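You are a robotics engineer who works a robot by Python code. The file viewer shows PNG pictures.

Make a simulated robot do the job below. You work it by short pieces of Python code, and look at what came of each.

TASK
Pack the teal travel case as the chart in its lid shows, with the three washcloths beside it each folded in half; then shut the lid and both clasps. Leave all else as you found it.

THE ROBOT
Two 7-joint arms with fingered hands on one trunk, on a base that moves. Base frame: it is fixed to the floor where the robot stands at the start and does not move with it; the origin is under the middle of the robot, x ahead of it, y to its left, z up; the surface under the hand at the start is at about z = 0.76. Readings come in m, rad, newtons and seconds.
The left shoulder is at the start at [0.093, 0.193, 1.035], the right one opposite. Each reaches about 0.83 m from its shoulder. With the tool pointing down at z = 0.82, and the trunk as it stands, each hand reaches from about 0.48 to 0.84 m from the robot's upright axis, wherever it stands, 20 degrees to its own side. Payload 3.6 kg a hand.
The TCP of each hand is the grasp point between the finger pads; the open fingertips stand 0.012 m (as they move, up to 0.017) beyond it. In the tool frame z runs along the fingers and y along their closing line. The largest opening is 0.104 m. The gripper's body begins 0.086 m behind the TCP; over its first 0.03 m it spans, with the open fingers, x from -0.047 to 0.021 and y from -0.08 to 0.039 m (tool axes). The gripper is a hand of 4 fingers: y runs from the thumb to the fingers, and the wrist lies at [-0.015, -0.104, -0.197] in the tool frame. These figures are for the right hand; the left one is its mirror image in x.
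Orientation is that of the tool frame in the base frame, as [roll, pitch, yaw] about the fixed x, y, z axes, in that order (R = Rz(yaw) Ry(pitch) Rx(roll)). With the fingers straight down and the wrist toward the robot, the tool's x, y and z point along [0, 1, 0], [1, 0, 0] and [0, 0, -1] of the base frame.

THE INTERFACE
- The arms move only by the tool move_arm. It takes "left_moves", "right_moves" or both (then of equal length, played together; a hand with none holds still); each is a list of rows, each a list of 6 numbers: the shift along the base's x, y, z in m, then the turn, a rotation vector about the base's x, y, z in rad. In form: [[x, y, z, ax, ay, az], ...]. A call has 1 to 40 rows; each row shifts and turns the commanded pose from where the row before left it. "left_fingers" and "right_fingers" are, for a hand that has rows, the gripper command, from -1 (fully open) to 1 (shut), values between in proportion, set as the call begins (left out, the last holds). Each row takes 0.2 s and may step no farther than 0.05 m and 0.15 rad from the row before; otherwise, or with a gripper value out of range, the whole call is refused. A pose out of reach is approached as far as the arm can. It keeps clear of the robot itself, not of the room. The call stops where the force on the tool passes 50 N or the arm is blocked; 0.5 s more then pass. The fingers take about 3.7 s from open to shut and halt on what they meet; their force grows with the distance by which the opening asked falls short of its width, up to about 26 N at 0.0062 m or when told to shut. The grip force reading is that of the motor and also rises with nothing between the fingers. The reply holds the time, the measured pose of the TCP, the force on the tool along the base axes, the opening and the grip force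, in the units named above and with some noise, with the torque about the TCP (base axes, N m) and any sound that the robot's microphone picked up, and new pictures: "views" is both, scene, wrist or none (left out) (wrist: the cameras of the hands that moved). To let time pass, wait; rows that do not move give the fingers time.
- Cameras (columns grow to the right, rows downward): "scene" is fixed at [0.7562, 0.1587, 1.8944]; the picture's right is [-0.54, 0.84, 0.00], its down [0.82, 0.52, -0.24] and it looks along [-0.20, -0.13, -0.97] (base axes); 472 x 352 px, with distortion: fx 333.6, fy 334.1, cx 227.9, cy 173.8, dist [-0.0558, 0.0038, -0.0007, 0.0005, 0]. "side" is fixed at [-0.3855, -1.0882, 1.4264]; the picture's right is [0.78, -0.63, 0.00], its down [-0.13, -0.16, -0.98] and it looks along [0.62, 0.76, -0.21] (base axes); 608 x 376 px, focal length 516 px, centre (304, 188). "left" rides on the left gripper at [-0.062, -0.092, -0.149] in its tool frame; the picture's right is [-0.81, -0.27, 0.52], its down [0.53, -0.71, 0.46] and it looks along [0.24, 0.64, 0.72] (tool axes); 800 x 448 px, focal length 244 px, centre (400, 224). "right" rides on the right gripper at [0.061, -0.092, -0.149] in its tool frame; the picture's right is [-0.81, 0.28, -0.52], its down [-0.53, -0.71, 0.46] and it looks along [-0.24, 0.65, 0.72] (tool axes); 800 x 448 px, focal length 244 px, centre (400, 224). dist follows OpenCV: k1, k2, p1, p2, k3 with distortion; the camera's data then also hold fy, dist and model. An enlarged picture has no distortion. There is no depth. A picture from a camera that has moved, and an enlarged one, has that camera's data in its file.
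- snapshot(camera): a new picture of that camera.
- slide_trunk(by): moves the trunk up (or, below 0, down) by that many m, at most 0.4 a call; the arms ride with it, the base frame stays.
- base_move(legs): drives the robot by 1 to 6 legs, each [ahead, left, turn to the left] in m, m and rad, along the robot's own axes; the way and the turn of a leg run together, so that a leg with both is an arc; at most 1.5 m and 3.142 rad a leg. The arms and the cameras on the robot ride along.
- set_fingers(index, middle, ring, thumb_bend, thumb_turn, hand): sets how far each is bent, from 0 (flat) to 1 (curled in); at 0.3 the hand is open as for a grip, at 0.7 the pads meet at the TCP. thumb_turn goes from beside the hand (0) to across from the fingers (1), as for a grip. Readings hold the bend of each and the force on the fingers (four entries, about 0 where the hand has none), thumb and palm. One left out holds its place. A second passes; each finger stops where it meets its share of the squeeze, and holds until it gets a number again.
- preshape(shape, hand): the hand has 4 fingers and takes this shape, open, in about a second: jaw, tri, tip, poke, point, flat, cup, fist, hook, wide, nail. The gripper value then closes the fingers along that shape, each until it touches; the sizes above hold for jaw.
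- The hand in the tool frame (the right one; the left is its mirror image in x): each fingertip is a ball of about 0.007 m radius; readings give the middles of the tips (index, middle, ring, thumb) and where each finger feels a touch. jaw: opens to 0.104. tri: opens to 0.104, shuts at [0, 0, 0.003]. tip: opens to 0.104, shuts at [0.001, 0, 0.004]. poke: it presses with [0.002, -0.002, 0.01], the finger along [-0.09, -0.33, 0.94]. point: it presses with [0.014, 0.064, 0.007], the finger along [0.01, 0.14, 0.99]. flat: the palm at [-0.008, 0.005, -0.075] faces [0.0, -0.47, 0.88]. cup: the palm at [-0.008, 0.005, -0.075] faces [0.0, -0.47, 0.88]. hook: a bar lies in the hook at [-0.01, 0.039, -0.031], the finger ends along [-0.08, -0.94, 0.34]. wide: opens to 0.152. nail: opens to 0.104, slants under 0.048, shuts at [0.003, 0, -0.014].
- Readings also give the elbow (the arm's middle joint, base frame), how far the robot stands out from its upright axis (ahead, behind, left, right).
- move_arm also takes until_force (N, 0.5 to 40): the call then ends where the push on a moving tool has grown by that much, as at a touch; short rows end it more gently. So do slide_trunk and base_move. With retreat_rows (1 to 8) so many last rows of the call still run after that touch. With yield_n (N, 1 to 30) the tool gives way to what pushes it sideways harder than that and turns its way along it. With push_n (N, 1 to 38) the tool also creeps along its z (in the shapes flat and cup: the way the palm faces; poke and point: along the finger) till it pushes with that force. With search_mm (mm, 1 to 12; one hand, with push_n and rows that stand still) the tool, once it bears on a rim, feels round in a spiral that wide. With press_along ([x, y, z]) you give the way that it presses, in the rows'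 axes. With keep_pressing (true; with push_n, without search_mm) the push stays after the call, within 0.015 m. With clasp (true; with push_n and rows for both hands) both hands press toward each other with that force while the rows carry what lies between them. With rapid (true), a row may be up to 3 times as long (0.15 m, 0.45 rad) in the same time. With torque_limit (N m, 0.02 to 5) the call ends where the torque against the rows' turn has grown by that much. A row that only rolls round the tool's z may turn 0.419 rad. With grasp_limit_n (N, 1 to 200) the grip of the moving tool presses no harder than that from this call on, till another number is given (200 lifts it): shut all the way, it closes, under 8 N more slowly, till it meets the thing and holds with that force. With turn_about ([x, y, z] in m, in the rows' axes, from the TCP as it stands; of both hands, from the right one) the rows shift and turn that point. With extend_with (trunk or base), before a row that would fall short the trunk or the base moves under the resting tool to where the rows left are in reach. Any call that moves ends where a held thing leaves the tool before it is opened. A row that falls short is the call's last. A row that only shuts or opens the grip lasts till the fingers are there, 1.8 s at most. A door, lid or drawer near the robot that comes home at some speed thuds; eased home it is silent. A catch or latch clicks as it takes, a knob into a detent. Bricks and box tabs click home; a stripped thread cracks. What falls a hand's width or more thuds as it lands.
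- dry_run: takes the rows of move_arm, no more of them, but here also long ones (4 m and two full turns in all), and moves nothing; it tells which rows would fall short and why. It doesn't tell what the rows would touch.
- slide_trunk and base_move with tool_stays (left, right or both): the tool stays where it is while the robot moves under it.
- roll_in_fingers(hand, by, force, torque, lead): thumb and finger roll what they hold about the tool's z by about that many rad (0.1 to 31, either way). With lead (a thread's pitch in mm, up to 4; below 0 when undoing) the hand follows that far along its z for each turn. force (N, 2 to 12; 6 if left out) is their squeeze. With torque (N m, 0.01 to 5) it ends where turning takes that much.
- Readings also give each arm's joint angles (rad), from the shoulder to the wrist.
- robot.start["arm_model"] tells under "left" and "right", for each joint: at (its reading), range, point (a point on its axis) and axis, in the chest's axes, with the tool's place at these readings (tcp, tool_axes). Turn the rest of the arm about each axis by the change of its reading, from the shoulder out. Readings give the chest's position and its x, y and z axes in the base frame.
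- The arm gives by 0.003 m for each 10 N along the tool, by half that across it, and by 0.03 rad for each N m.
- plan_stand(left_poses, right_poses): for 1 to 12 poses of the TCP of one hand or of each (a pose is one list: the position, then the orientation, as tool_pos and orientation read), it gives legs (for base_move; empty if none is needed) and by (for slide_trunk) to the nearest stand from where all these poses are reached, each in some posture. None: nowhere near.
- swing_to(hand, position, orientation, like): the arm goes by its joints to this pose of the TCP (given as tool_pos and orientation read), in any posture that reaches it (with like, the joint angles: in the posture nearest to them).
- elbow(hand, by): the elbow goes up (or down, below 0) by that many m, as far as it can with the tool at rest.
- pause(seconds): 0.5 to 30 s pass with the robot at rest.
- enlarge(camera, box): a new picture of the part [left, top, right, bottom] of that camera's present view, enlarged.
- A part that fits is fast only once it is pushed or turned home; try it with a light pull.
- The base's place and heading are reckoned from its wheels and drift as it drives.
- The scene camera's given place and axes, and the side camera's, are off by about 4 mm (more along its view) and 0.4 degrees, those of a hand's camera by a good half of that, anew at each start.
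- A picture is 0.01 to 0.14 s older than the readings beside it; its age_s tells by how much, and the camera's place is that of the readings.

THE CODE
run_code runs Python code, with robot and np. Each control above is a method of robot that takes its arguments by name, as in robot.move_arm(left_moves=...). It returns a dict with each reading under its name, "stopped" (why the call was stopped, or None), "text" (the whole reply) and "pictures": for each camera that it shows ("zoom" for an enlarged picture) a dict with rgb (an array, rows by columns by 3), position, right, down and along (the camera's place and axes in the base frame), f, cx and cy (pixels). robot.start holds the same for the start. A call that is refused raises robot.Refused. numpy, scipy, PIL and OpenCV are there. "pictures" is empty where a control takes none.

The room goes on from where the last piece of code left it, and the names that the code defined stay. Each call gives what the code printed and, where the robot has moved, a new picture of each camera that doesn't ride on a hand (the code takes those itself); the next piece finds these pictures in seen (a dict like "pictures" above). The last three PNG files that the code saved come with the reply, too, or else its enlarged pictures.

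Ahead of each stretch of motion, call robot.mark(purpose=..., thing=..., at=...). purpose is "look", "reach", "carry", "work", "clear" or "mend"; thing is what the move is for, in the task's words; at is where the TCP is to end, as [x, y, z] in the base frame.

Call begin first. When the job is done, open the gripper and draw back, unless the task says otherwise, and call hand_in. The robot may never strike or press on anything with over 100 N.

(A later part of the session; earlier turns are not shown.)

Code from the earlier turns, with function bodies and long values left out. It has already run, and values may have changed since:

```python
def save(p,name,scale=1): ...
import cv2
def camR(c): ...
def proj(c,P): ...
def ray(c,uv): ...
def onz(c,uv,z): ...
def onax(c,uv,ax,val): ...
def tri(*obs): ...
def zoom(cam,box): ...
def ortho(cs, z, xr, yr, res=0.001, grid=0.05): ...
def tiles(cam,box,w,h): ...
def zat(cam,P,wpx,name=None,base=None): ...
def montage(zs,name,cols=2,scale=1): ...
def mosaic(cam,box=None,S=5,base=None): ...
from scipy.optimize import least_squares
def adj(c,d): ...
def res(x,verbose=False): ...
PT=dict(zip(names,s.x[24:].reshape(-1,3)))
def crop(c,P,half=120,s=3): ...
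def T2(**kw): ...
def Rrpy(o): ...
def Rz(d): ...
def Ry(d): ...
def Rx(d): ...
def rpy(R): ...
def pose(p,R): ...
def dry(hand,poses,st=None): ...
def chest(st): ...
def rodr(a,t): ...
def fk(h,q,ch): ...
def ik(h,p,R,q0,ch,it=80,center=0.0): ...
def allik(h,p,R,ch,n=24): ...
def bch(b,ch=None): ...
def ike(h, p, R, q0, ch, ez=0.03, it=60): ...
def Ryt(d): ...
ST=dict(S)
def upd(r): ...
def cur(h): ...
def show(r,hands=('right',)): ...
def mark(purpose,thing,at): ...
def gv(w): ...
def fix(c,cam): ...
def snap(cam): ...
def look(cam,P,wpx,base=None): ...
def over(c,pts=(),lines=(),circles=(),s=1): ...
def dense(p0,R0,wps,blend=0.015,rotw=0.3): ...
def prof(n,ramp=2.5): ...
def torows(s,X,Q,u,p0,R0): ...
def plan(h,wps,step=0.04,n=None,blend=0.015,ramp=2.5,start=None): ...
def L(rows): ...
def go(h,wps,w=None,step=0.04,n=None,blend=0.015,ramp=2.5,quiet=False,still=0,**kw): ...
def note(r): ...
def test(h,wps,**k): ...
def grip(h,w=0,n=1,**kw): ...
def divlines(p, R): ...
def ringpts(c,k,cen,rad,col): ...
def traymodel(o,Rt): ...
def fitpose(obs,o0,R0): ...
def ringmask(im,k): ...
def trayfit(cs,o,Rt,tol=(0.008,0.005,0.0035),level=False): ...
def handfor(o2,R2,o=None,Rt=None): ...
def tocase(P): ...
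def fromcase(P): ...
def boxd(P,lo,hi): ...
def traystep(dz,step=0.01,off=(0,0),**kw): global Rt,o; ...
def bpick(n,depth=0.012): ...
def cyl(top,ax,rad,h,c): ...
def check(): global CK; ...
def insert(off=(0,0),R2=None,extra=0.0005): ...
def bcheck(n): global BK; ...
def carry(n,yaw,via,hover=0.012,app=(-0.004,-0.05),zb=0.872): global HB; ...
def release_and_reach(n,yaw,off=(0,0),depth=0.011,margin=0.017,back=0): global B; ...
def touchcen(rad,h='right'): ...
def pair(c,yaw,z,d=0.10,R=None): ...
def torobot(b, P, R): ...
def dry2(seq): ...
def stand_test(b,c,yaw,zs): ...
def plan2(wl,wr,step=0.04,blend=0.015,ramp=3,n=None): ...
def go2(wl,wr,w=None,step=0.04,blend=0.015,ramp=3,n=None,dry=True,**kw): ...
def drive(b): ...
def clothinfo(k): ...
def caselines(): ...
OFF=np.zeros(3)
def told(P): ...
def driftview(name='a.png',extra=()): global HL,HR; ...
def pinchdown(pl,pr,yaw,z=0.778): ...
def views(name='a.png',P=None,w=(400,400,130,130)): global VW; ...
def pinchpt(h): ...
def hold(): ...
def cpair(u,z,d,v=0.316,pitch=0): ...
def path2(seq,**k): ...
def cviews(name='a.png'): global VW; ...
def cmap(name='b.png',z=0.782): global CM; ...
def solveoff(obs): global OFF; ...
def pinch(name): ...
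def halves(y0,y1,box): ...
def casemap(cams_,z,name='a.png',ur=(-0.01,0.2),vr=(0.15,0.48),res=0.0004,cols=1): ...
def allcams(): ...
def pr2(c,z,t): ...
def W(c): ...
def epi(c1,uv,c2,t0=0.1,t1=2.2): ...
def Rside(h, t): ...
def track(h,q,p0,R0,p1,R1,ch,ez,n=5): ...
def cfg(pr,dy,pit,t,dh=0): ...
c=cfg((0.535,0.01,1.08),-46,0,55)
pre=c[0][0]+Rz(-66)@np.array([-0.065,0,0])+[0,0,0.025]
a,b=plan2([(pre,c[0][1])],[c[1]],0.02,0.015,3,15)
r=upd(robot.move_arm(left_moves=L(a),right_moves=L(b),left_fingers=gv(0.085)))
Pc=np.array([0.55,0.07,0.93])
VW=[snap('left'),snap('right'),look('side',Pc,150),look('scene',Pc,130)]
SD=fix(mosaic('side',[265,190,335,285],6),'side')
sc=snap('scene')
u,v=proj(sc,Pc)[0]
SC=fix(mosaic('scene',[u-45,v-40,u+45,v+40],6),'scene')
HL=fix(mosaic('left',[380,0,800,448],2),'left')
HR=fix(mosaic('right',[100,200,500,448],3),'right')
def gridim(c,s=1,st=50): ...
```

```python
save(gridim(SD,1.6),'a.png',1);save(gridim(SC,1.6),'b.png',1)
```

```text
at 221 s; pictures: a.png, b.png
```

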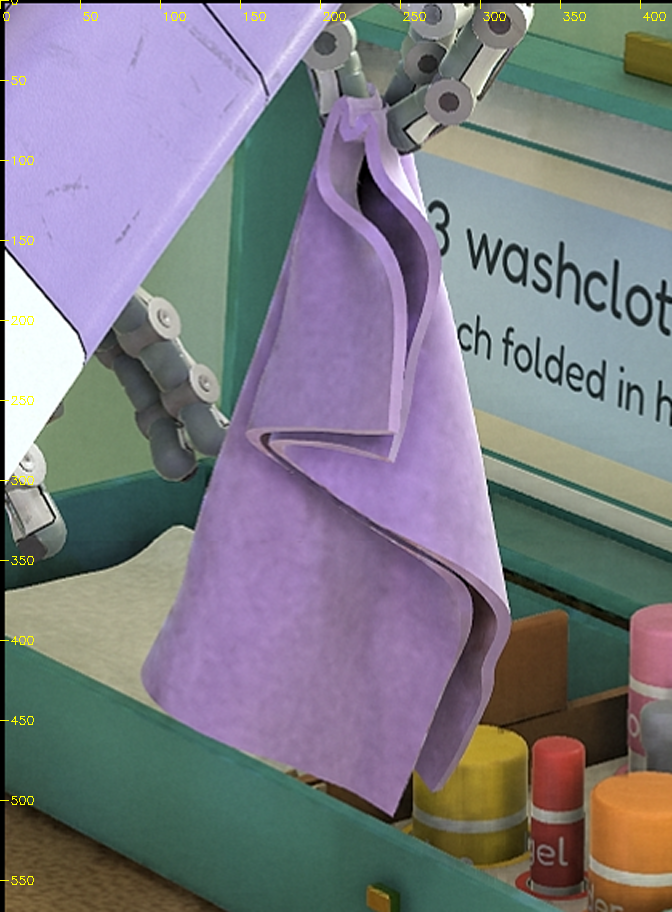

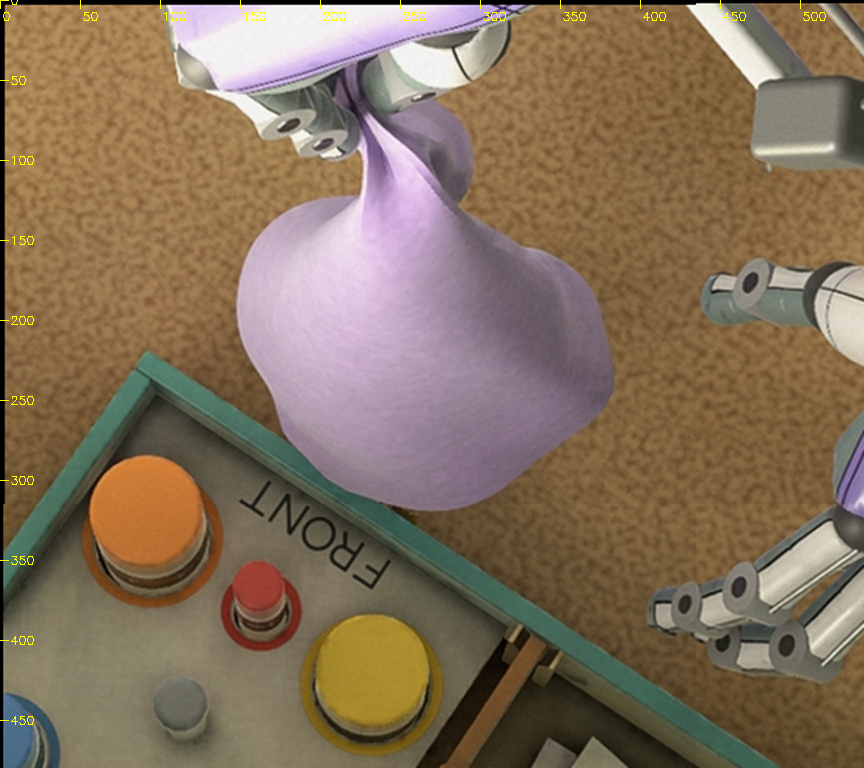

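```python
def untold(P): return (np.array(P,float)-[OFF[0],OFF[1],0])@Rz(OFF[2])
WL,WR=W(HL),W(HR)
apex=untold(pinchpt('right'))
def onsph(c,uv,cen,rad,far=True):
    d=ray(c,uv);o=c['position']-cen;b=o@d;D_=b*b-(o@o-rad*rad)
    s=np.sqrt(max(D_,0));return c['position']+d*(-b+(s if far else -s))
eL=[(150,563),(132,595),(125,620),(135,652),(165,697),(200,724),(240,734),(262,727),(285,693),(320,635),(345,600)]
eR=[(460,362),(440,385),(428,420),(426,470),(420,520),(423,555),(450,573),(500,584),(540,584),(575,570),(600,545),(618,510),(630,475)]
eS=[np.array(p)/1.6 for p in [(237,300),(250,360),(280,415),(320,470),(370,498),(440,511),(490,495),(550,445),(600,412),(614,375),(603,320),(585,275),(555,250),(520,245)]]
# epipolar matches between the left-hand outline and the right-hand outline
def densify(P,n=40):
    P=np.array(P,float);return np.concatenate([np.linspace(P[i],P[i+1],n,endpoint=False) for i in range(len(P)-1)])
dR=densify(eR);dS=densify(eS)
for p in eL:
    out=[]
    for cam,dd in ((WR,dR),(SC,dS)):
        es=[];Ps=[]
        for q in dd:
            P,e=tri((WL,p),(cam,q));es.append(e.sum());Ps.append(P)
        es=np.array(es)
        idx=[i for i in range(1,len(es)-1) if es[i]<0.0015 and es[i]<=es[i-1] and es[i]<es[i+1]]
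        out.append([(np.round(Ps[i],3).tolist(),round(float(np.linalg.norm(Ps[i]-apex)),3)) for i in idx[:3]])
    print(p,out)
print('apex',apex)
```

```text
(150, 563) [[([0.559, 0.103, 0.865], 0.228), ([0.559, 0.103, 0.866], 0.227), ([0.558, 0.104, 0.867], 0.225)], [([0.537, 0.111, 0.901], 0.195), ([0.537, 0.111, 0.902], 0.194), ([0.536, 0.112, 0.903], 0.193)]]
(132, 595) [[([0.534, 0.114, 0.876], 0.219), ([0.533, 0.114, 0.878], 0.217), ([0.532, 0.115, 0.88], 0.215)], [([0.522, 0.118, 0.899], 0.2), ([0.522, 0.118, 0.9], 0.199), ([0.521, 0.118, 0.901], 0.198)]]
(125, 620) [[([0.536, 0.112, 0.845], 0.247), ([0.535, 0.112, 0.846], 0.246), ([0.534, 0.113, 0.849], 0.243)], [([0.519, 0.117, 0.882], 0.215)]]
(135, 652) [[([0.592, 0.074, 0.665], 0.419), ([0.504, 0.114, 0.887], 0.21)], [([0.537, 0.099, 0.803], 0.283), ([0.536, 0.1, 0.806], 0.28), ([0.534, 0.101, 0.811], 0.276)]]
(165, 697) [[([0.49, 0.101, 0.881], 0.212)], [([0.549, 0.057, 0.699], 0.379), ([0.491, 0.101, 0.88], 0.213)]]
(200, 724) [[([0.483, 0.088, 0.88], 0.21)], [([0.544, 0.022, 0.665], 0.411), ([0.482, 0.089, 0.883], 0.207)]]
(240, 734) [[([0.483, 0.072, 0.877], 0.209)], [([0.536, -0.001, 0.685], 0.392), ([0.481, 0.074, 0.884], 0.203), ([0.481, 0.074, 0.883], 0.203)]]
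(262, 727) [[([0.488, 0.06, 0.871], 0.211), ([0.489, 0.059, 0.869], 0.213), ([0.49, 0.058, 0.866], 0.215)], [([0.536, -0.007, 0.711], 0.366)]]
(285, 693) [[([0.497, 0.056, 0.887], 0.193), ([0.497, 0.056, 0.886], 0.194), ([0.498, 0.055, 0.885], 0.195)], [([0.543, -0.004, 0.761], 0.316)]]
(320, 635) [[], [([0.553, 0.002, 0.827], 0.252)]]
(345, 600) [[], [([0.557, 0.004, 0.861], 0.218)]]
apex [0.5246 0.0251 1.0758]
at 221 s; pictures: none, as the robot has not moved
```

```python
def epi(c1,p,c2,dd,tol=0.003):
    es=[];Ps=[]
    for q in dd:
        P,e=tri((c1,p),(c2,q));es.append(e.sum());Ps.append(P)
    es=np.array(es);i=int(np.argmin(es))
    idx=[i for i in range(1,len(es)-1) if es[i]<tol and es[i]<=es[max(0,i-8):i+8].min()]
    seen_=[];out=[]
    for i in idx:
        if any(abs(i-j)<10 for j in seen_): continue
        seen_.append(i);out.append((np.round(Ps[i],3).tolist(),round(float(np.linalg.norm(Ps[i]-apex)),3),np.round(dd[i]*1.6).tolist()))
    return out
for p in [(273,493),(290,460),(308,425),(318,390)]:
    print('finger side',p,epi(SD,p,SC,dS))
for p in [(247,509),(205,486),(150,462),(110,446),(95,436),(89,420)]:
    print('thumb side',p,[np.round(onsph(SD,p,apex,rad,far),3).tolist() for rad in (0.24,) for far in (0,1)],np.round([onax(SD,p,1,y) for y in (0.02,0.04,0.06)],3).tolist() if 'onax' in globals() else '')
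```

```text
finger side (273, 493) [([0.576, 0.057, 0.84], 0.243, [350.0, 487.0])]
finger side (290, 460) [([0.579, 0.048, 0.859], 0.224, [322.0, 471.0])]
finger side (308, 425) [([0.575, 0.03, 0.884], 0.198, [281.0, 416.0])]
finger side (318, 390) [([0.564, 0.009, 0.911], 0.17, [244.0, 334.0]), ([0.57, 0.016, 0.908], 0.174, [253.0, 366.0])]
thumb side (247, 509) [[0.408, -0.125, 0.93], [0.553, 0.051, 0.839]] [[0.528, 0.02, 0.855], [0.544, 0.04, 0.844], [0.561, 0.06, 0.834]]
thumb side (205, 486) [[0.388, -0.122, 0.944], [0.549, 0.08, 0.843]] [[0.501, 0.02, 0.873], [0.517, 0.04, 0.863], [0.533, 0.06, 0.853]]
thumb side (150, 462) [[0.367, -0.111, 0.957], [0.536, 0.109, 0.851]] [[0.468, 0.02, 0.894], [0.483, 0.04, 0.884], [0.499, 0.06, 0.874]]
thumb side (110, 446) [[0.354, -0.101, 0.964], [0.523, 0.126, 0.858]] [[0.444, 0.02, 0.907], [0.459, 0.04, 0.898], [0.474, 0.06, 0.889]]
thumb side (95, 436) [[0.348, -0.098, 0.969], [0.519, 0.134, 0.862]] [[0.435, 0.02, 0.914], [0.45, 0.04, 0.905], [0.465, 0.06, 0.896]]
thumb side (89, 420) [[0.344, -0.099, 0.977], [0.523, 0.143, 0.867]] [[0.432, 0.02, 0.923], [0.447, 0.04, 0.914], [0.461, 0.06, 0.905]]
at 221 s; pictures: none, as the robot has not moved
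```

```python
def pmask(im):
    f=im.astype(float);R_,G_,B_=f[...,0],f[...,1],f[...,2]
    m=((B_>G_*1.12)&(R_>G_*1.03)&(B_>R_*0.97)).astype(np.uint8)
    m=cv2.morphologyEx(m,cv2.MORPH_OPEN,np.ones((3,3)));m=cv2.morphologyEx(m,cv2.MORPH_CLOSE,np.ones((5,5)))
    return m
def outline(c,seed):
    m=pmask(c['rgb']);n,lab=cv2.connectedComponents(m);m=(lab==lab[int(seed[1]),int(seed[0])]).astype(np.uint8)
    cs,_=cv2.findContours(m,cv2.RETR_EXTERNAL,cv2.CHAIN_APPROX_NONE);return max(cs,key=len)[:,0,:]+0.5,m
oL,mL=outline(HL,(230,620));oR,mR=outline(HR,(520,450));oS,mS=outline(SC,(270,230));oD,mD=outline(SD,(170,400))
from scipy.ndimage import distance_transform_edt as edt, map_coordinates
def sdf(m): return edt(1-m)-edt(m)
CAMS=[(WL,sdf(mL)),(WR,sdf(mR)),(SC,sdf(mS)),(SD,sdf(mD))]
def sd_(c,S,P):
    uv=proj(c,P);d=np.linalg.norm(P-c['position'],axis=1)
    return map_coordinates(S,[uv[:,1]-0.5,uv[:,0]-0.5],order=1,mode='nearest')*d/c['f']
# walk along the side view's lower edge; for each ray list the stretch that lies inside all other outlines
for p in [(247,508),(225,496),(205,485),(180,474),(150,461),(130,453),(110,445),(95,435),(90,422)]:
    ys=np.linspace(0.02,0.13,111);P=np.array([onax(SD,p,1,y) for y in ys])
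    s=np.array([sd_(c,S,P) for c,S in CAMS[:3]]);ins=ys[s.max(0)<0.0005]
    r_=np.linalg.norm(P-apex,axis=1)
    print(p,'inside y',ins.min().round(3) if len(ins) else None,ins.max().round(3) if len(ins) else None,'first',np.round(P[np.argmax(s.max(0)<0.0005)],3),'r',r_[np.argmax(s.max(0)<0.0005)].round(3))
montage([mL*255,mR*255][0:0]+[np.dstack([m*255]*3) for m in (mS,mD)],'a.png')
```

```text
(247, 508) inside y 0.023 0.067 first [0.53  0.023 0.854] r 0.222
(225, 496) inside y 0.03 0.082 first [0.522 0.03  0.86 ] r 0.216
(205, 485) inside y 0.037 0.088 first [0.515 0.037 0.865] r 0.211
(180, 474) inside y 0.052 0.096 first [0.511 0.052 0.867] r 0.211
(150, 461) inside y 0.071 0.093 first [0.507 0.071 0.87 ] r 0.212
(130, 453) inside y 0.091 0.111 first [0.51  0.091 0.867] r 0.219
(110, 445) inside y 0.105 0.108 first [0.508 0.105 0.868] r 0.223
(95, 435) inside y None None first [0.435 0.02  0.915] r 0.184
(90, 422) inside y None None first [0.432 0.02  0.922] r 0.179
at 221 s; pictures: a.png
```

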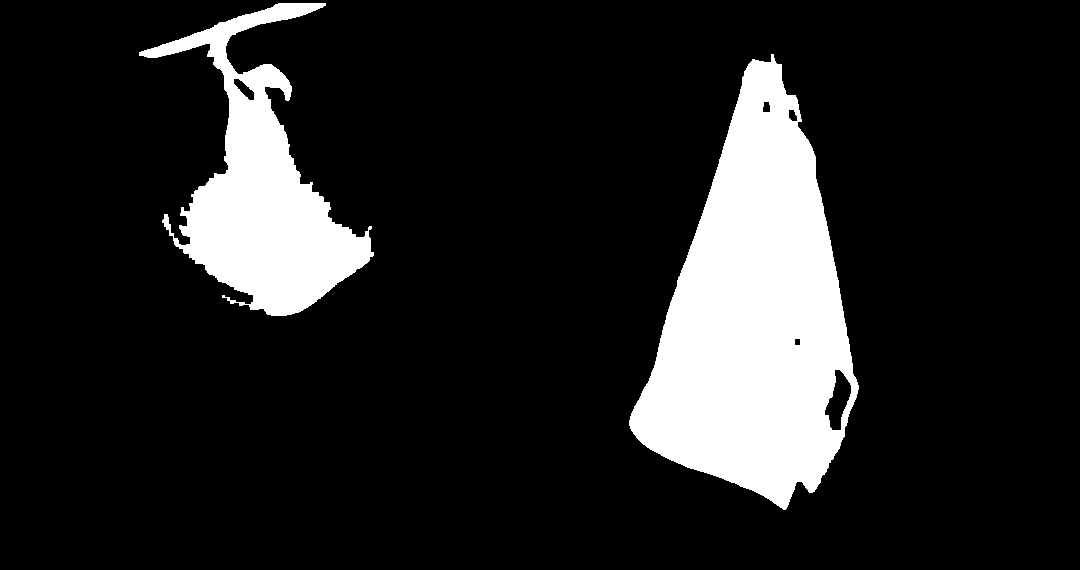

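```python
obsE=[(SD,[(225,496),(205,485),(180,474),(150,461),(130,453),(110,445),(95,435),(89,422)]),
(WL,[(150,563),(132,595),(125,620),(135,652),(165,697),(200,724),(240,734),(262,727)]),
(WR,[(440,385),(428,420),(426,470),(420,520),(423,555),(450,573),(500,584),(540,584),(575,570),(600,545)]),
(SC,[np.array(p)/1.6 for p in [(370,498),(440,511),(490,495),(550,445),(600,412),(614,375),(603,320),(585,275),(555,250)]])]
G0=np.array([(0.576,0.057,0.840),(0.573,0.085,0.853),(0.559,0.103,0.866),(0.535,0.113,0.878),(0.519,0.117,0.884),(0.504,0.114,0.887),(0.490,0.101,0.881),(0.483,0.088,0.881),(0.482,0.073,0.881),(0.488,0.060,0.879),(0.51,0.055,0.868),(0.535,0.062,0.853),(0.555,0.053,0.838)])
from scipy.interpolate import CubicSpline
s0=np.r_[0,np.cumsum(np.linalg.norm(np.diff(G0,axis=0),axis=1))];N=17
X0=CubicSpline(s0/s0[-1],G0)(np.linspace(0,1,N))
def fitedge(Ltot,wl=1.0):
    def f(x):
        X=x.reshape(N,3);Q=CubicSpline(np.linspace(0,1,N),X)(np.linspace(0,1,400));out=[]
        for c,pts in obsE:
            uv=proj(c,Q);k=np.linalg.norm(Q.mean(0)-c['position'])/c['f']*1000*(0.5 if c in (SD,SC) else 1) if False else np.linalg.norm(Q.mean(0)-c['position'])/c['f']*1000
            for p in pts: out.append(np.linalg.norm(uv-np.array(p),axis=1).min()*k)
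        out+=list((proj(SD,X[0])[0]-[273,493])*0.5)+list((proj(SD,X[-1])[0]-[247,509])*0.5)
        d=np.linalg.norm(np.diff(X,axis=0),axis=1)
        out+=list((d-d.mean())*3000)+[(d.sum()-Ltot)*1000*wl]
        out+=list((X[2:]-2*X[1:-1]+X[:-2]).ravel()*150)
        r_=np.linalg.norm(X-apex,axis=1);s=np.linspace(-.125,.125,N)
        out+=list((r_-np.sqrt(0.209**2+s**2))*150)
        return np.array(out)
    s=least_squares(f,X0.ravel(),x_scale=0.001,max_nfev=60);X=s.x.reshape(N,3)
    print('len',np.linalg.norm(np.diff(X,axis=0),axis=1).sum().round(3),'cost',round(s.cost,1));return X
XE=fitedge(0.25,0.1);print(np.round(np.c_[XE,np.linalg.norm(XE-apex,axis=1)],3))
Q=CubicSpline(np.linspace(0,1,N),XE)(np.linspace(0,1,100))
ims=[over(c,pts=[XE[8]],lines=[Q]) for c in (WL,WR,SC,SD)]
montage([ims[0][380:800,50:550],ims[1][300:650,350:800],ims[2][100:400,100:450],ims[3][300:560,50:400]],'a.png',scale=1.3)
```

```text
len 0.267 cost 45.4
[[0.578 0.06  0.839 0.245]
 [0.574 0.072 0.85  0.236]
 [0.572 0.085 0.86  0.229]
 [0.566 0.097 0.87  0.222]
 [0.552 0.106 0.875 0.218]
 [0.538 0.111 0.882 0.213]
 [0.523 0.119 0.886 0.212]
 [0.507 0.117 0.887 0.211]
 [0.495 0.106 0.883 0.212]
 [0.484 0.093 0.884 0.208]
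 [0.481 0.077 0.884 0.203]
 [0.488 0.062 0.88  0.202]
 [0.502 0.057 0.873 0.207]
 [0.517 0.057 0.864 0.215]
 [0.531 0.06  0.855 0.223]
 [0.544 0.059 0.846 0.233]
 [0.558 0.056 0.836 0.244]]
at 221 s; pictures: a.png
```

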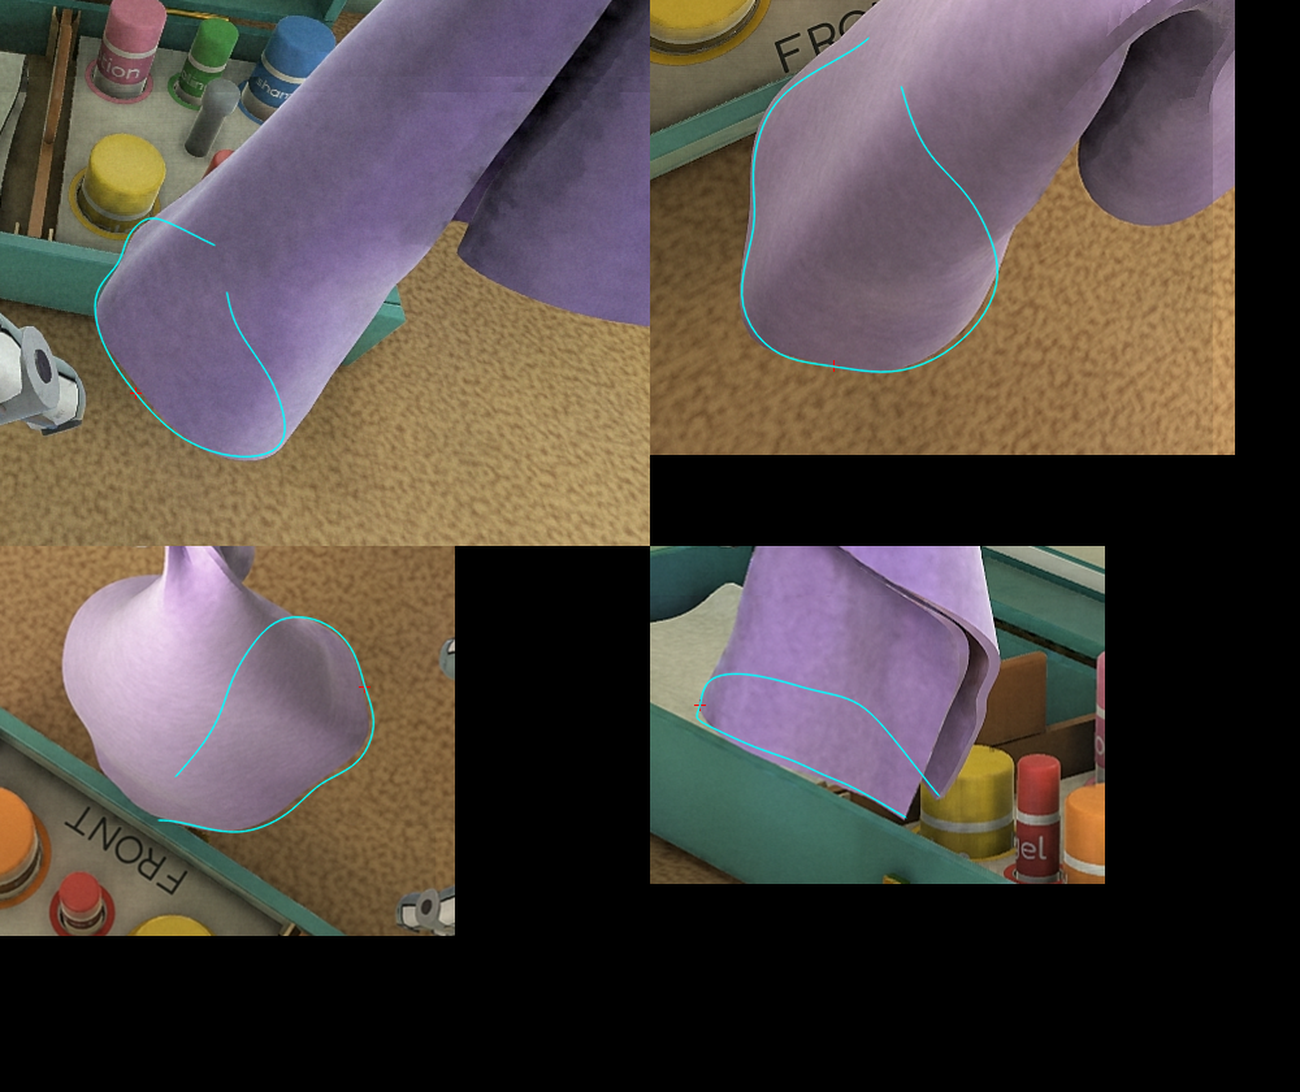

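```python
pr1,Rr1=cur('right')
gW=np.array([0.507,0.0865,0.905])   # 24 mm above the lower edge, 17 mm inside the loop
gT=told(gW);off1=gT-pr1
def cfg1(pr,dy,t,dh=0,pit=0):
    Rr=Rz(dy)@Rr1@Rx(pit);pl=np.array(pr)+Rz(dy)@off1
    return (pl,Rside(-45+dy+dh,t)),(np.array(pr),Rr)
ok=[]
for x in (0.535,0.565,0.595):
    for y in (-0.02,0.01,0.04):
        for z in (1.08,):
            for dy in (0,-8,-14):
                c=cfg1((x,y,z),dy,55)
                t_=dry2([((cur('left')[0]+[x-0.535,0,0],cur('left')[1]),c[1])])
                if 'short' in t_ : print((x,y,z),dy,'right no',t_[:110]);continue
                res=[]
                for t in (45,55,65):
                    c=cfg1((x,y,z),dy,t,-3);t_=dry2([c]);res.append('ok' if 'short' not in t_ else t_[t_.find('row 1:')+6:t_.find('row 1:')+100].split('; the last')[0].split('; no clear')[0])
                print((x,y,z),dy,res)
```

```text
(0.535, -0.02, 1.08) 0 [' joint 4 at its end (1 is at the shoulder); short by 0.094 m and 0.332 rad', ' joint 4 at its end (1 is at the shoulder); short by 0.093 m and 0.279 rad', ' joint 4 at its end (1 is at the shoulder); short by 0.083 m and 0.279 rad; another posture of']
(0.535, -0.02, 1.08) -8 [' joint 4 at its end (1 is at the shoulder); short by 0.088 m and 0.209 rad', ' joint 4 at its end (1 is at the shoulder); short by 0.079 m and 0.14 rad', 'ok']
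(0.535, -0.02, 1.08) -14 [' joint 4 at its end (1 is at the shoulder); short by 0.078 m and 0.14 rad', ' joint 4 at its end (1 is at the shoulder); short by 0.045 m and 0.035 rad; another posture of', 'ok']
(0.535, 0.01, 1.08) 0 [' joint 4 at its end (1 is at the shoulder); short by 0.069 m and 0.332 rad', ' joint 4 at its end (1 is at the shoulder); short by 0.067 m and 0.279 rad', ' joint 4 at its end (1 is at the shoulder); short by 0.061 m and 0.279 rad; another posture of']
(0.535, 0.01, 1.08) -8 [' joint 4 at its end (1 is at the shoulder); short by 0.061 m and 0.209 rad', ' joint 4 at its end (1 is at the shoulder); short by 0.058 m and 0.14 rad', 'ok']
(0.535, 0.01, 1.08) -14 [' joint 4 at its end (1 is at the shoulder); short by 0.054 m and 0.14 rad', ' joint 4 at its end (1 is at the shoulder); short by 0.036 m and 0.035 rad', 'ok']
(0.535, 0.04, 1.08) 0 [' joint 4 at its end (1 is at the shoulder); short by 0.046 m and 0.332 rad', ' joint 4 at its end (1 is at the shoulder); short by 0.043 m and 0.262 rad', ' joint 4 at its end (1 is at the shoulder); short by 0.041 m and 0.297 rad']
(0.535, 0.04, 1.08) -8 [' joint 4 at its end (1 is at the shoulder); short by 0.039 m and 0.209 rad', ' joint 4 at its end (1 is at the shoulder); short by 0.035 m and 0.14 rad', 'ok']
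(0.535, 0.04, 1.08) -14 right no right hand would fall short: row 1 (row 1: joint 1, 6 at its end (1 is at the shoulder); short by 0.003 m and 
(0.565, -0.02, 1.08) 0 [' joint 4 at its end (1 is at the shoulder); short by 0.087 m and 0.314 rad', 'ok', 'ok']
(0.565, -0.02, 1.08) -8 [' joint 4 at its end (1 is at the shoulder); short by 0.057 m and 0.14 rad; another posture of ', 'ok', 'ok']
(0.565, -0.02, 1.08) -14 ['ok', 'ok', 'ok']
(0.565, 0.01, 1.08) 0 [' joint 4 at its end (1 is at the shoulder); short by 0.062 m and 0.297 rad', ' joint 4 at its end (1 is at the shoulder); short by 0.042 m and 0.175 rad; another posture of', 'ok']
(0.565, 0.01, 1.08) -8 [' joint 4 at its end (1 is at the shoulder); short by 0.037 m and 0.122 rad', 'ok', 'ok']
(0.565, 0.01, 1.08) -14 ['ok', 'ok', 'ok']
(0.565, 0.04, 1.08) 0 [' joint 4 at its end (1 is at the shoulder); short by 0.04 m and 0.297 rad', ' joint 4 at its end (1 is at the shoulder); short by 0.032 m and 0.209 rad; another posture of', 'ok']
(0.565, 0.04, 1.08) -8 [' joint 4 at its end (1 is at the shoulder); short by 0.016 m and 0.087 rad', 'ok', 'ok']
(0.565, 0.04, 1.08) -14 right no right hand would fall short: row 1 (row 1: joint 2, 6 at its end (1 is at the shoulder); short by 0.008 m and 
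(0.595, -0.02, 1.08) 0 ['ok', 'ok', 'ok']
(0.595, -0.02, 1.08) -8 ['ok', 'ok', 'ok']
(0.595, -0.02, 1.08) -14 ['ok', 'ok', 'ok']
(0.595, 0.01, 1.08) 0 ['ok', 'ok', 'ok']
(0.595, 0.01, 1.08) -8 ['ok', 'ok', 'ok']
(0.595, 0.01, 1.08) -14 right no right hand would fall short: row 1 (row 1: joint 2, 6 at its end (1 is at the shoulder); short by 0.008 m and 
(0.595, 0.04, 1.08) 0 right no right hand would fall short: row 1 (row 1: joint 2, 6 at its end (1 is at the shoulder); short by 0.005 m and 
(0.595, 0.04, 1.08) -8 right no right hand would fall short: row 1 (row 1: joint 2, 6 at its end (1 is at the shoulder); short by 0.017 m and 
(0.595, 0.04, 1.08) -14 right no right hand would fall short: row 1 (row 1: joint 2, 6 at its end (1 is at the shoulder); short by 0.024 m and
at 221 s; pictures: scene, side
```

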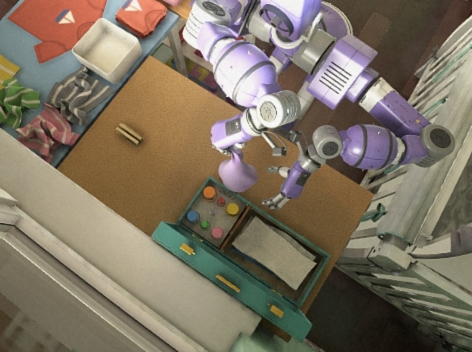

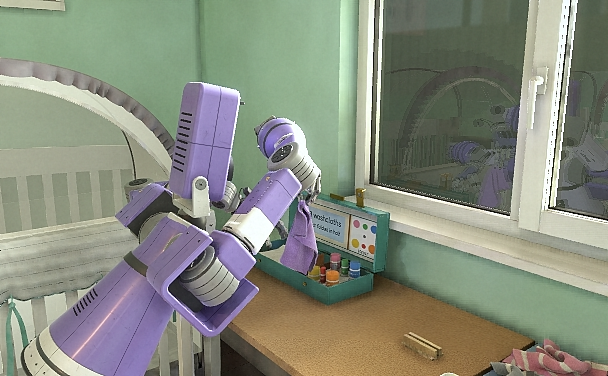

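```python
for pr in [(0.565,-0.005,1.10),(0.58,-0.015,1.10),(0.575,-0.01,1.095)]:
    for dy in (-9,-13):
        for pit in (0,):
            res=[]
            for t in (42,50):
                c=cfg1(pr,dy,t,-1,pit);h=-46+dy
                pre=(c[0][0]+Rz(h)@np.array([-0.045,0,0])+[0,0,0.005],c[0][1])
                t_=dry2([(pre,c[1]),c]);res.append('ok' if 'short' not in t_ else t_[:130])
            print(pr,dy,np.round(c[0][0],3),res)
print({k:np.round(v,3) for k,v in PT.items()})
```

```text
(0.565, -0.005, 1.1) -9 [0.551 0.065 0.926] ['left hand would fall short: row 1, 2 (row 1: joint 4 at its end (1 is at the shoulder); short by 0.038 m and 0.244 rad; the last p', 'left hand would fall short: row 1 (row 1: joint 4 at its end (1 is at the shoulder); short by 0.035 m and 0.157 rad; another postu']
(0.565, -0.005, 1.1) -13 [0.556 0.066 0.926] ['left hand would fall short: row 1 (row 1: joint 4 at its end (1 is at the shoulder); short by 0.032 m and 0.175 rad; another postu', 'left hand would fall short: row 1 (row 1: joint 4 at its end (1 is at the shoulder); short by 0.022 m and 0.07 rad; another postur']
(0.58, -0.015, 1.1) -9 [0.566 0.055 0.926] ['left hand would fall short: row 1 (row 1: joint 4 at its end (1 is at the shoulder); short by 0.042 m and 0.227 rad; another postu', 'left hand would fall short: row 1 (row 1: joint 4 at its end (1 is at the shoulder); short by 0.029 m and 0.105 rad; another postu']
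(0.58, -0.015, 1.1) -13 [0.571 0.056 0.926] ['left hand would fall short: row 1 (row 1: joint 4 at its end (1 is at the shoulder); short by 0.019 m and 0.087 rad; another postu', 'ok']
(0.575, -0.01, 1.095) -9 [0.561 0.06  0.921] ['left hand would fall short: row 1 (row 1: joint 4 at its end (1 is at the shoulder); short by 0.04 m and 0.244 rad; another postur', 'left hand would fall short: row 1 (row 1: joint 4 at its end (1 is at the shoulder); short by 0.035 m and 0.14 rad; another postur']
(0.575, -0.01, 1.095) -13 [0.566 0.061 0.921] ['left hand would fall short: row 1 (row 1: joint 4 at its end (1 is at the shoulder); short by 0.031 m and 0.157 rad; another postu', 'ok']
{'bFL': array([0.556, 0.146, 0.766]), 'bFR': array([ 0.544, -0.102,  0.765]), 'bNL': array([0.305, 0.161, 0.767]), 'bNR': array([ 0.293, -0.088,  0.766]), 'cBL': array([0.769, 0.431, 0.82 ]), 'cBR': array([ 0.753, -0.036,  0.82 ]), 'cFL': array([0.583, 0.438, 0.819]), 'cFR': array([ 0.571, -0.031,  0.82 ]), 'db': array([0.815, 0.021, 0.939]), 'dg': array([0.816, 0.062, 0.939]), 'dk': array([0.814, 0.062, 0.905]), 'do': array([0.811, 0.022, 0.871]), 'dp': array([0.818, 0.104, 0.939]), 'dr': array([0.811, 0.062, 0.871]), 'dy': array([0.813, 0.104, 0.871]), 'lIR': array([ 0.774, -0.037,  1.008]), 'lOR': array([ 0.823, -0.038,  1.005]), 'pFL': array([ 0.547, -0.153,  0.765]), 'pNL': array([ 0.296, -0.139,  0.764]), 'rb': array([ 0.655, -0.252,  0.788]), 'rg': array([ 0.702, -0.256,  0.787]), 'ro': array([ 0.664, -0.161,  0.787]), 'rp': array([ 0.749, -0.26 ,  0.787]), 'rr': array([ 0.71 , -0.164,  0.787]), 'ry': array([ 0.756, -0.168,  0.787]), 'tb': array([ 0.625, -0.284,  0.788]), 'to': array([ 0.64 , -0.114,  0.786]), 'tp': array([ 0.773, -0.297,  0.785]), 'ty': array([ 0.787, -0.128,  0.787]), 'wFL':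 array([0.565, 0.43 , 0.768]), 'wFR': array([0.553, 0.183, 0.765]), 'wNR': array([0.302, 0.197, 0.767])}
at 221 s; pictures: scene, side
```

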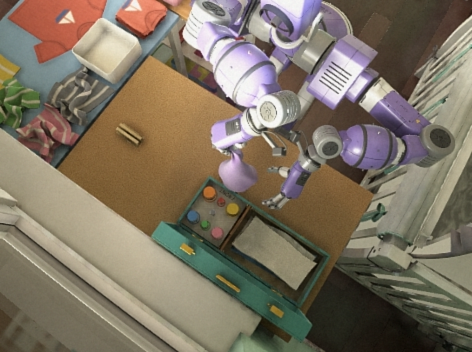

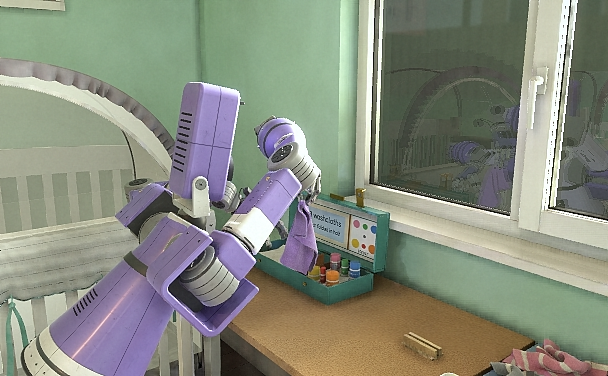

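```python
c=cfg1((0.582,-0.015,1.10),-13,50,-1);h=-59
pre=c[0][0]+Rz(h)@np.array([-0.032,0,0])+[0,0,0.004]
mark('mend','purple washcloth',c[0][0])
r=go2([(pre,c[0][1])],[c[1]],step=0.012,n=11)
def edge_now(X):
    p,R=cur('right');return (told(X)-pr1)@(R@Rr1.T).T+p
HL=fix(mosaic('left',[300,100,700,448],2),'left');HR=fix(mosaic('right',[100,200,500,448],2),'right')
Qn=edge_now(Q);Mn=edge_now(XE[8:9])
SD2=look('side',np.array([0.57,0.05,0.95]),110);SC2=look('scene',np.array([0.57,0.06,0.93]),100)
montage([over(HL,pts=[Mn[0],c[0][0]],lines=[Qn]),over(HR,pts=[Mn[0],c[0][0]],lines=[Qn]),over(SD2,pts=[untold(Mn[0])],lines=[untold(Qn)]),over(SC2,pts=[untold(Mn[0])],lines=[untold(Qn)])],'a.png')
```

```text
t 223.6 stopped None
left [0.5552 0.0834 0.9303] rot [-39.9  -0.2  30.8] F [-0.2, -0.6, 0.2] T [0.07, -0.02, 0.05] w 0.086 g 0.1 ff [0.0, 0.1, 0.0, 0.0, 0.1, 0.0] q [-0.368, 1.99, 1.096, 2.457, 0.84, -1.203, 2.4]
right [ 0.5817 -0.0141  1.1008] rot [ -0.1  -0.2 -66.8] F [-0.2, 0.2, -0.5] T [-0.06, -0.04, 0.02] w 0.0 g 26.1 ff [0.0, 0.0, 0.0, 0.0, 0.0, 0.0] q [2.899, -0.333, -1.866, 0.651, 1.728, -2.016, 1.784]
  > left joints allow a turn about the tool's z of: [6.283, -1.047]
  > right joints allow a turn about the tool's z of: [0.0, -2.967]
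elbows [0.311, 0.423, 1.105] [0.328, -0.115, 1.212]
at 224 s; pictures: scene, side, a.png
```

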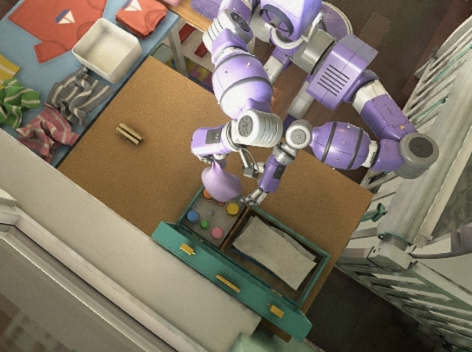

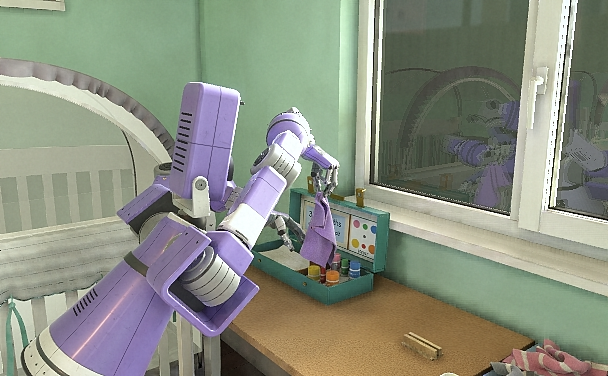

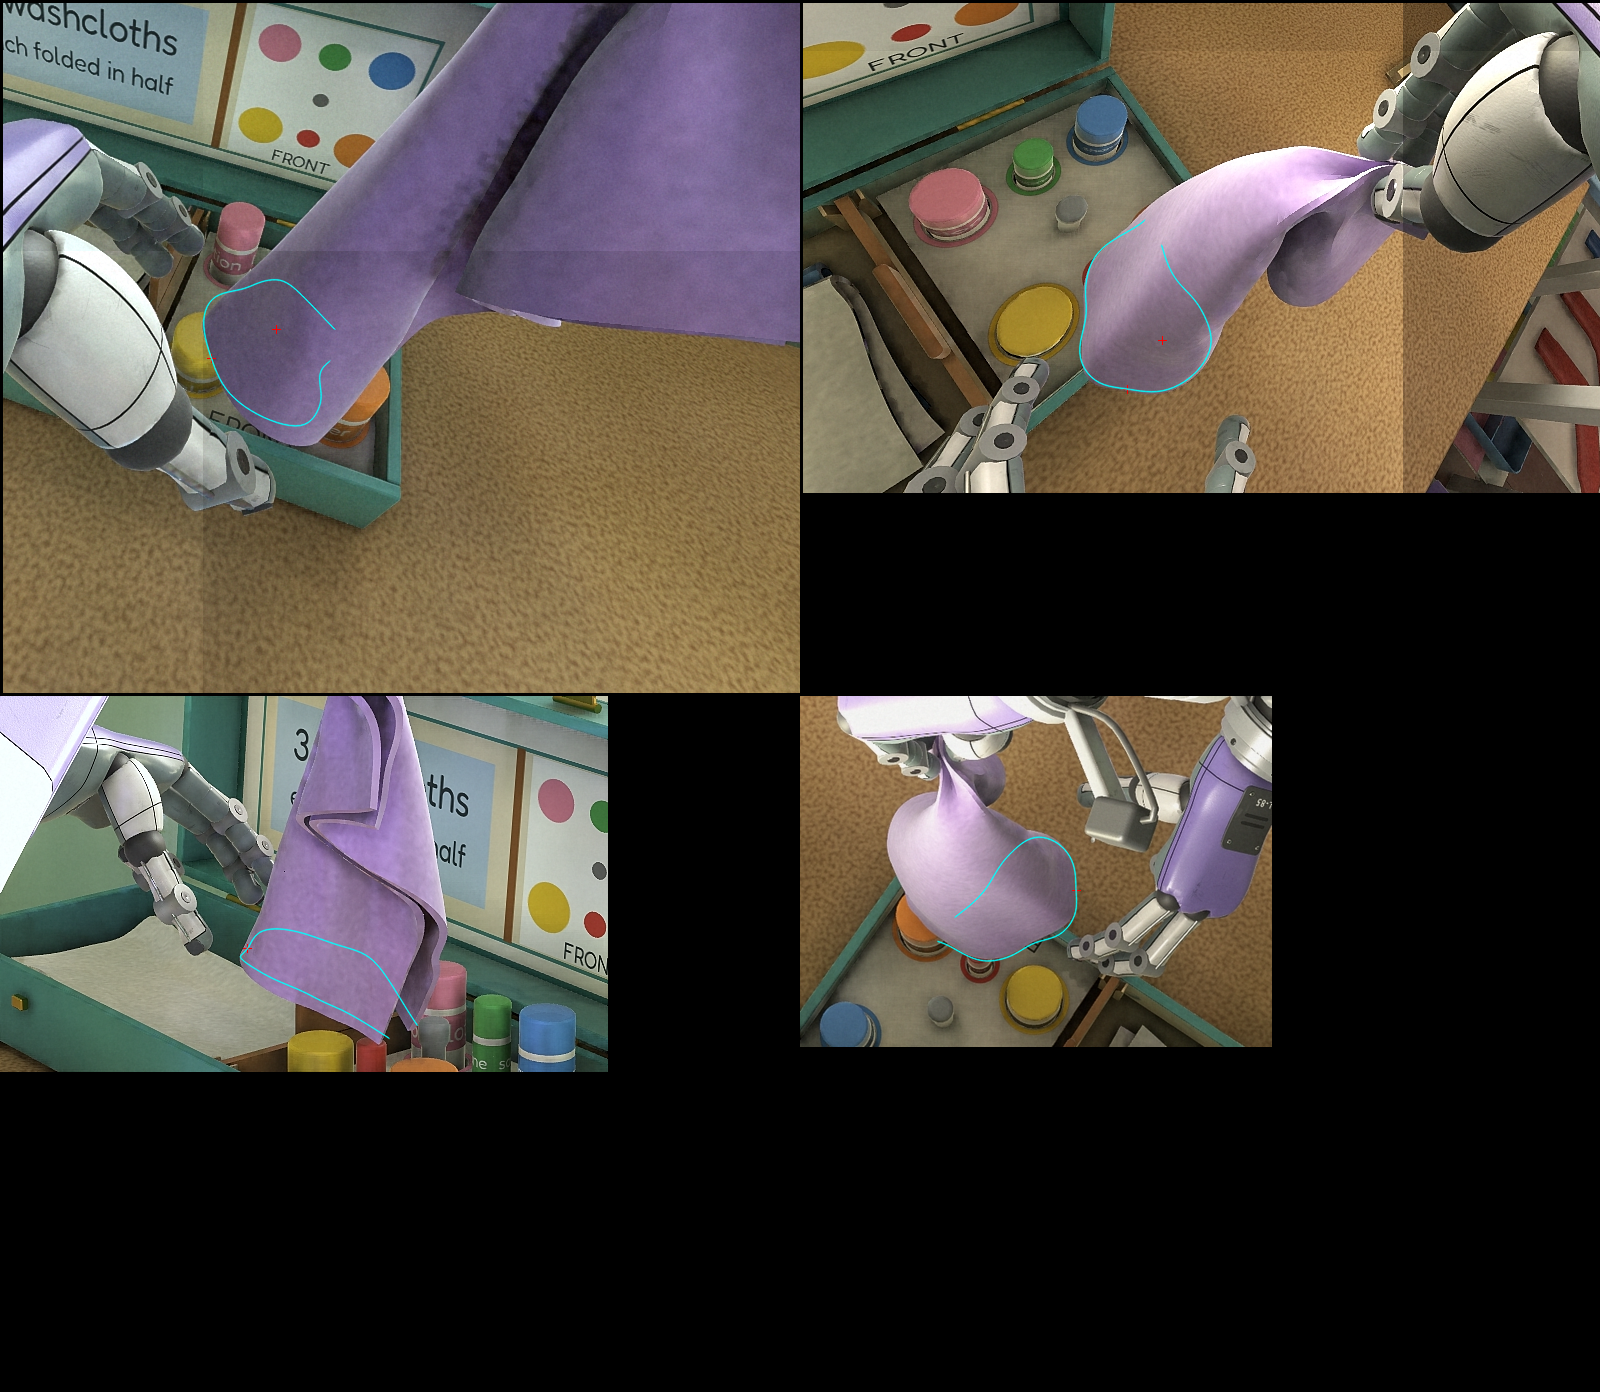

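```python
g=c[0][0]+Rz(h)@np.array([0.002,-0.002,0])+[0,0,-0.003]
mark('mend','purple washcloth',g)
r=go('left',[(g,c[0][1])],w=0.078,n=5,ramp=2)
r=upd(robot.move_arm(left_moves=[[0.]*6]*14,left_fingers=1));show(r,('left','right'));note(r)
print(ST['left_fingertips'],ST['left_bend'])
P=cur('left')[0]
VW=[look('left',P,300),look('right',P,260),look('side',P+[0.02,-0.02,0.02],110),look('scene',P+[0.02,-0.02,0.02],100)]
montage(VW,'a.png')
```

```text
t 225.4 stopped None
left [0.5727 0.0536 0.9228] rot [-39.8  -0.1  31.3] F [-0.1, -0.5, 0.2] T [0.06, -0.01, 0.04] w 0.0792 g 0.0 ff [0.0, 0.1, 0.0, 0.0, 0.0, 0.0] q [-0.445, 2.131, 1.134, 2.381, 0.81, -1.223, 2.487]
  > left joints allow a turn about the tool's z of: [6.283, -0.873]
t 231.4 stopped None
left [0.5727 0.0538 0.9231] rot [-39.8  -0.1  31.3] F [-0.1, -0.3, 0.1] T [0.03, -0.03, 0.02] w 0.0 g 26.0 ff [0.0, 0.0, 0.0, 0.0, 0.0, 0.0] q [-0.445, 2.129, 1.134, 2.382, 0.81, -1.223, 2.487]
right [ 0.5816 -0.0142  1.1008] rot [  0.   -0.2 -66.8] F [-0.2, 0.2, -0.6] T [-0.05, -0.03, 0.02] w 0.0 g 25.8 ff [0.0, 0.1, 0.0, 0.0, 0.1, 0.0] q [2.899, -0.332, -1.866, 0.654, 1.728, -2.016, 1.787]
  > left_mean force: [-0.17, -0.45, 0.21]
  > right_mean force: [-0.17, 0.14, -0.49]
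  > left joints allow a turn about the tool's z of: [6.283, -0.873]
[[-0.0088, 0.0027, 0.0038], [0.009, 0.0018, 0.0051], [0.0247, -0.0035, -0.0662], [-0.0005, -0.0148, 0.005]] [0.7, 0.71, 1.0, 0.67, 1.0]
at 231 s; pictures: scene, side, a.png
```

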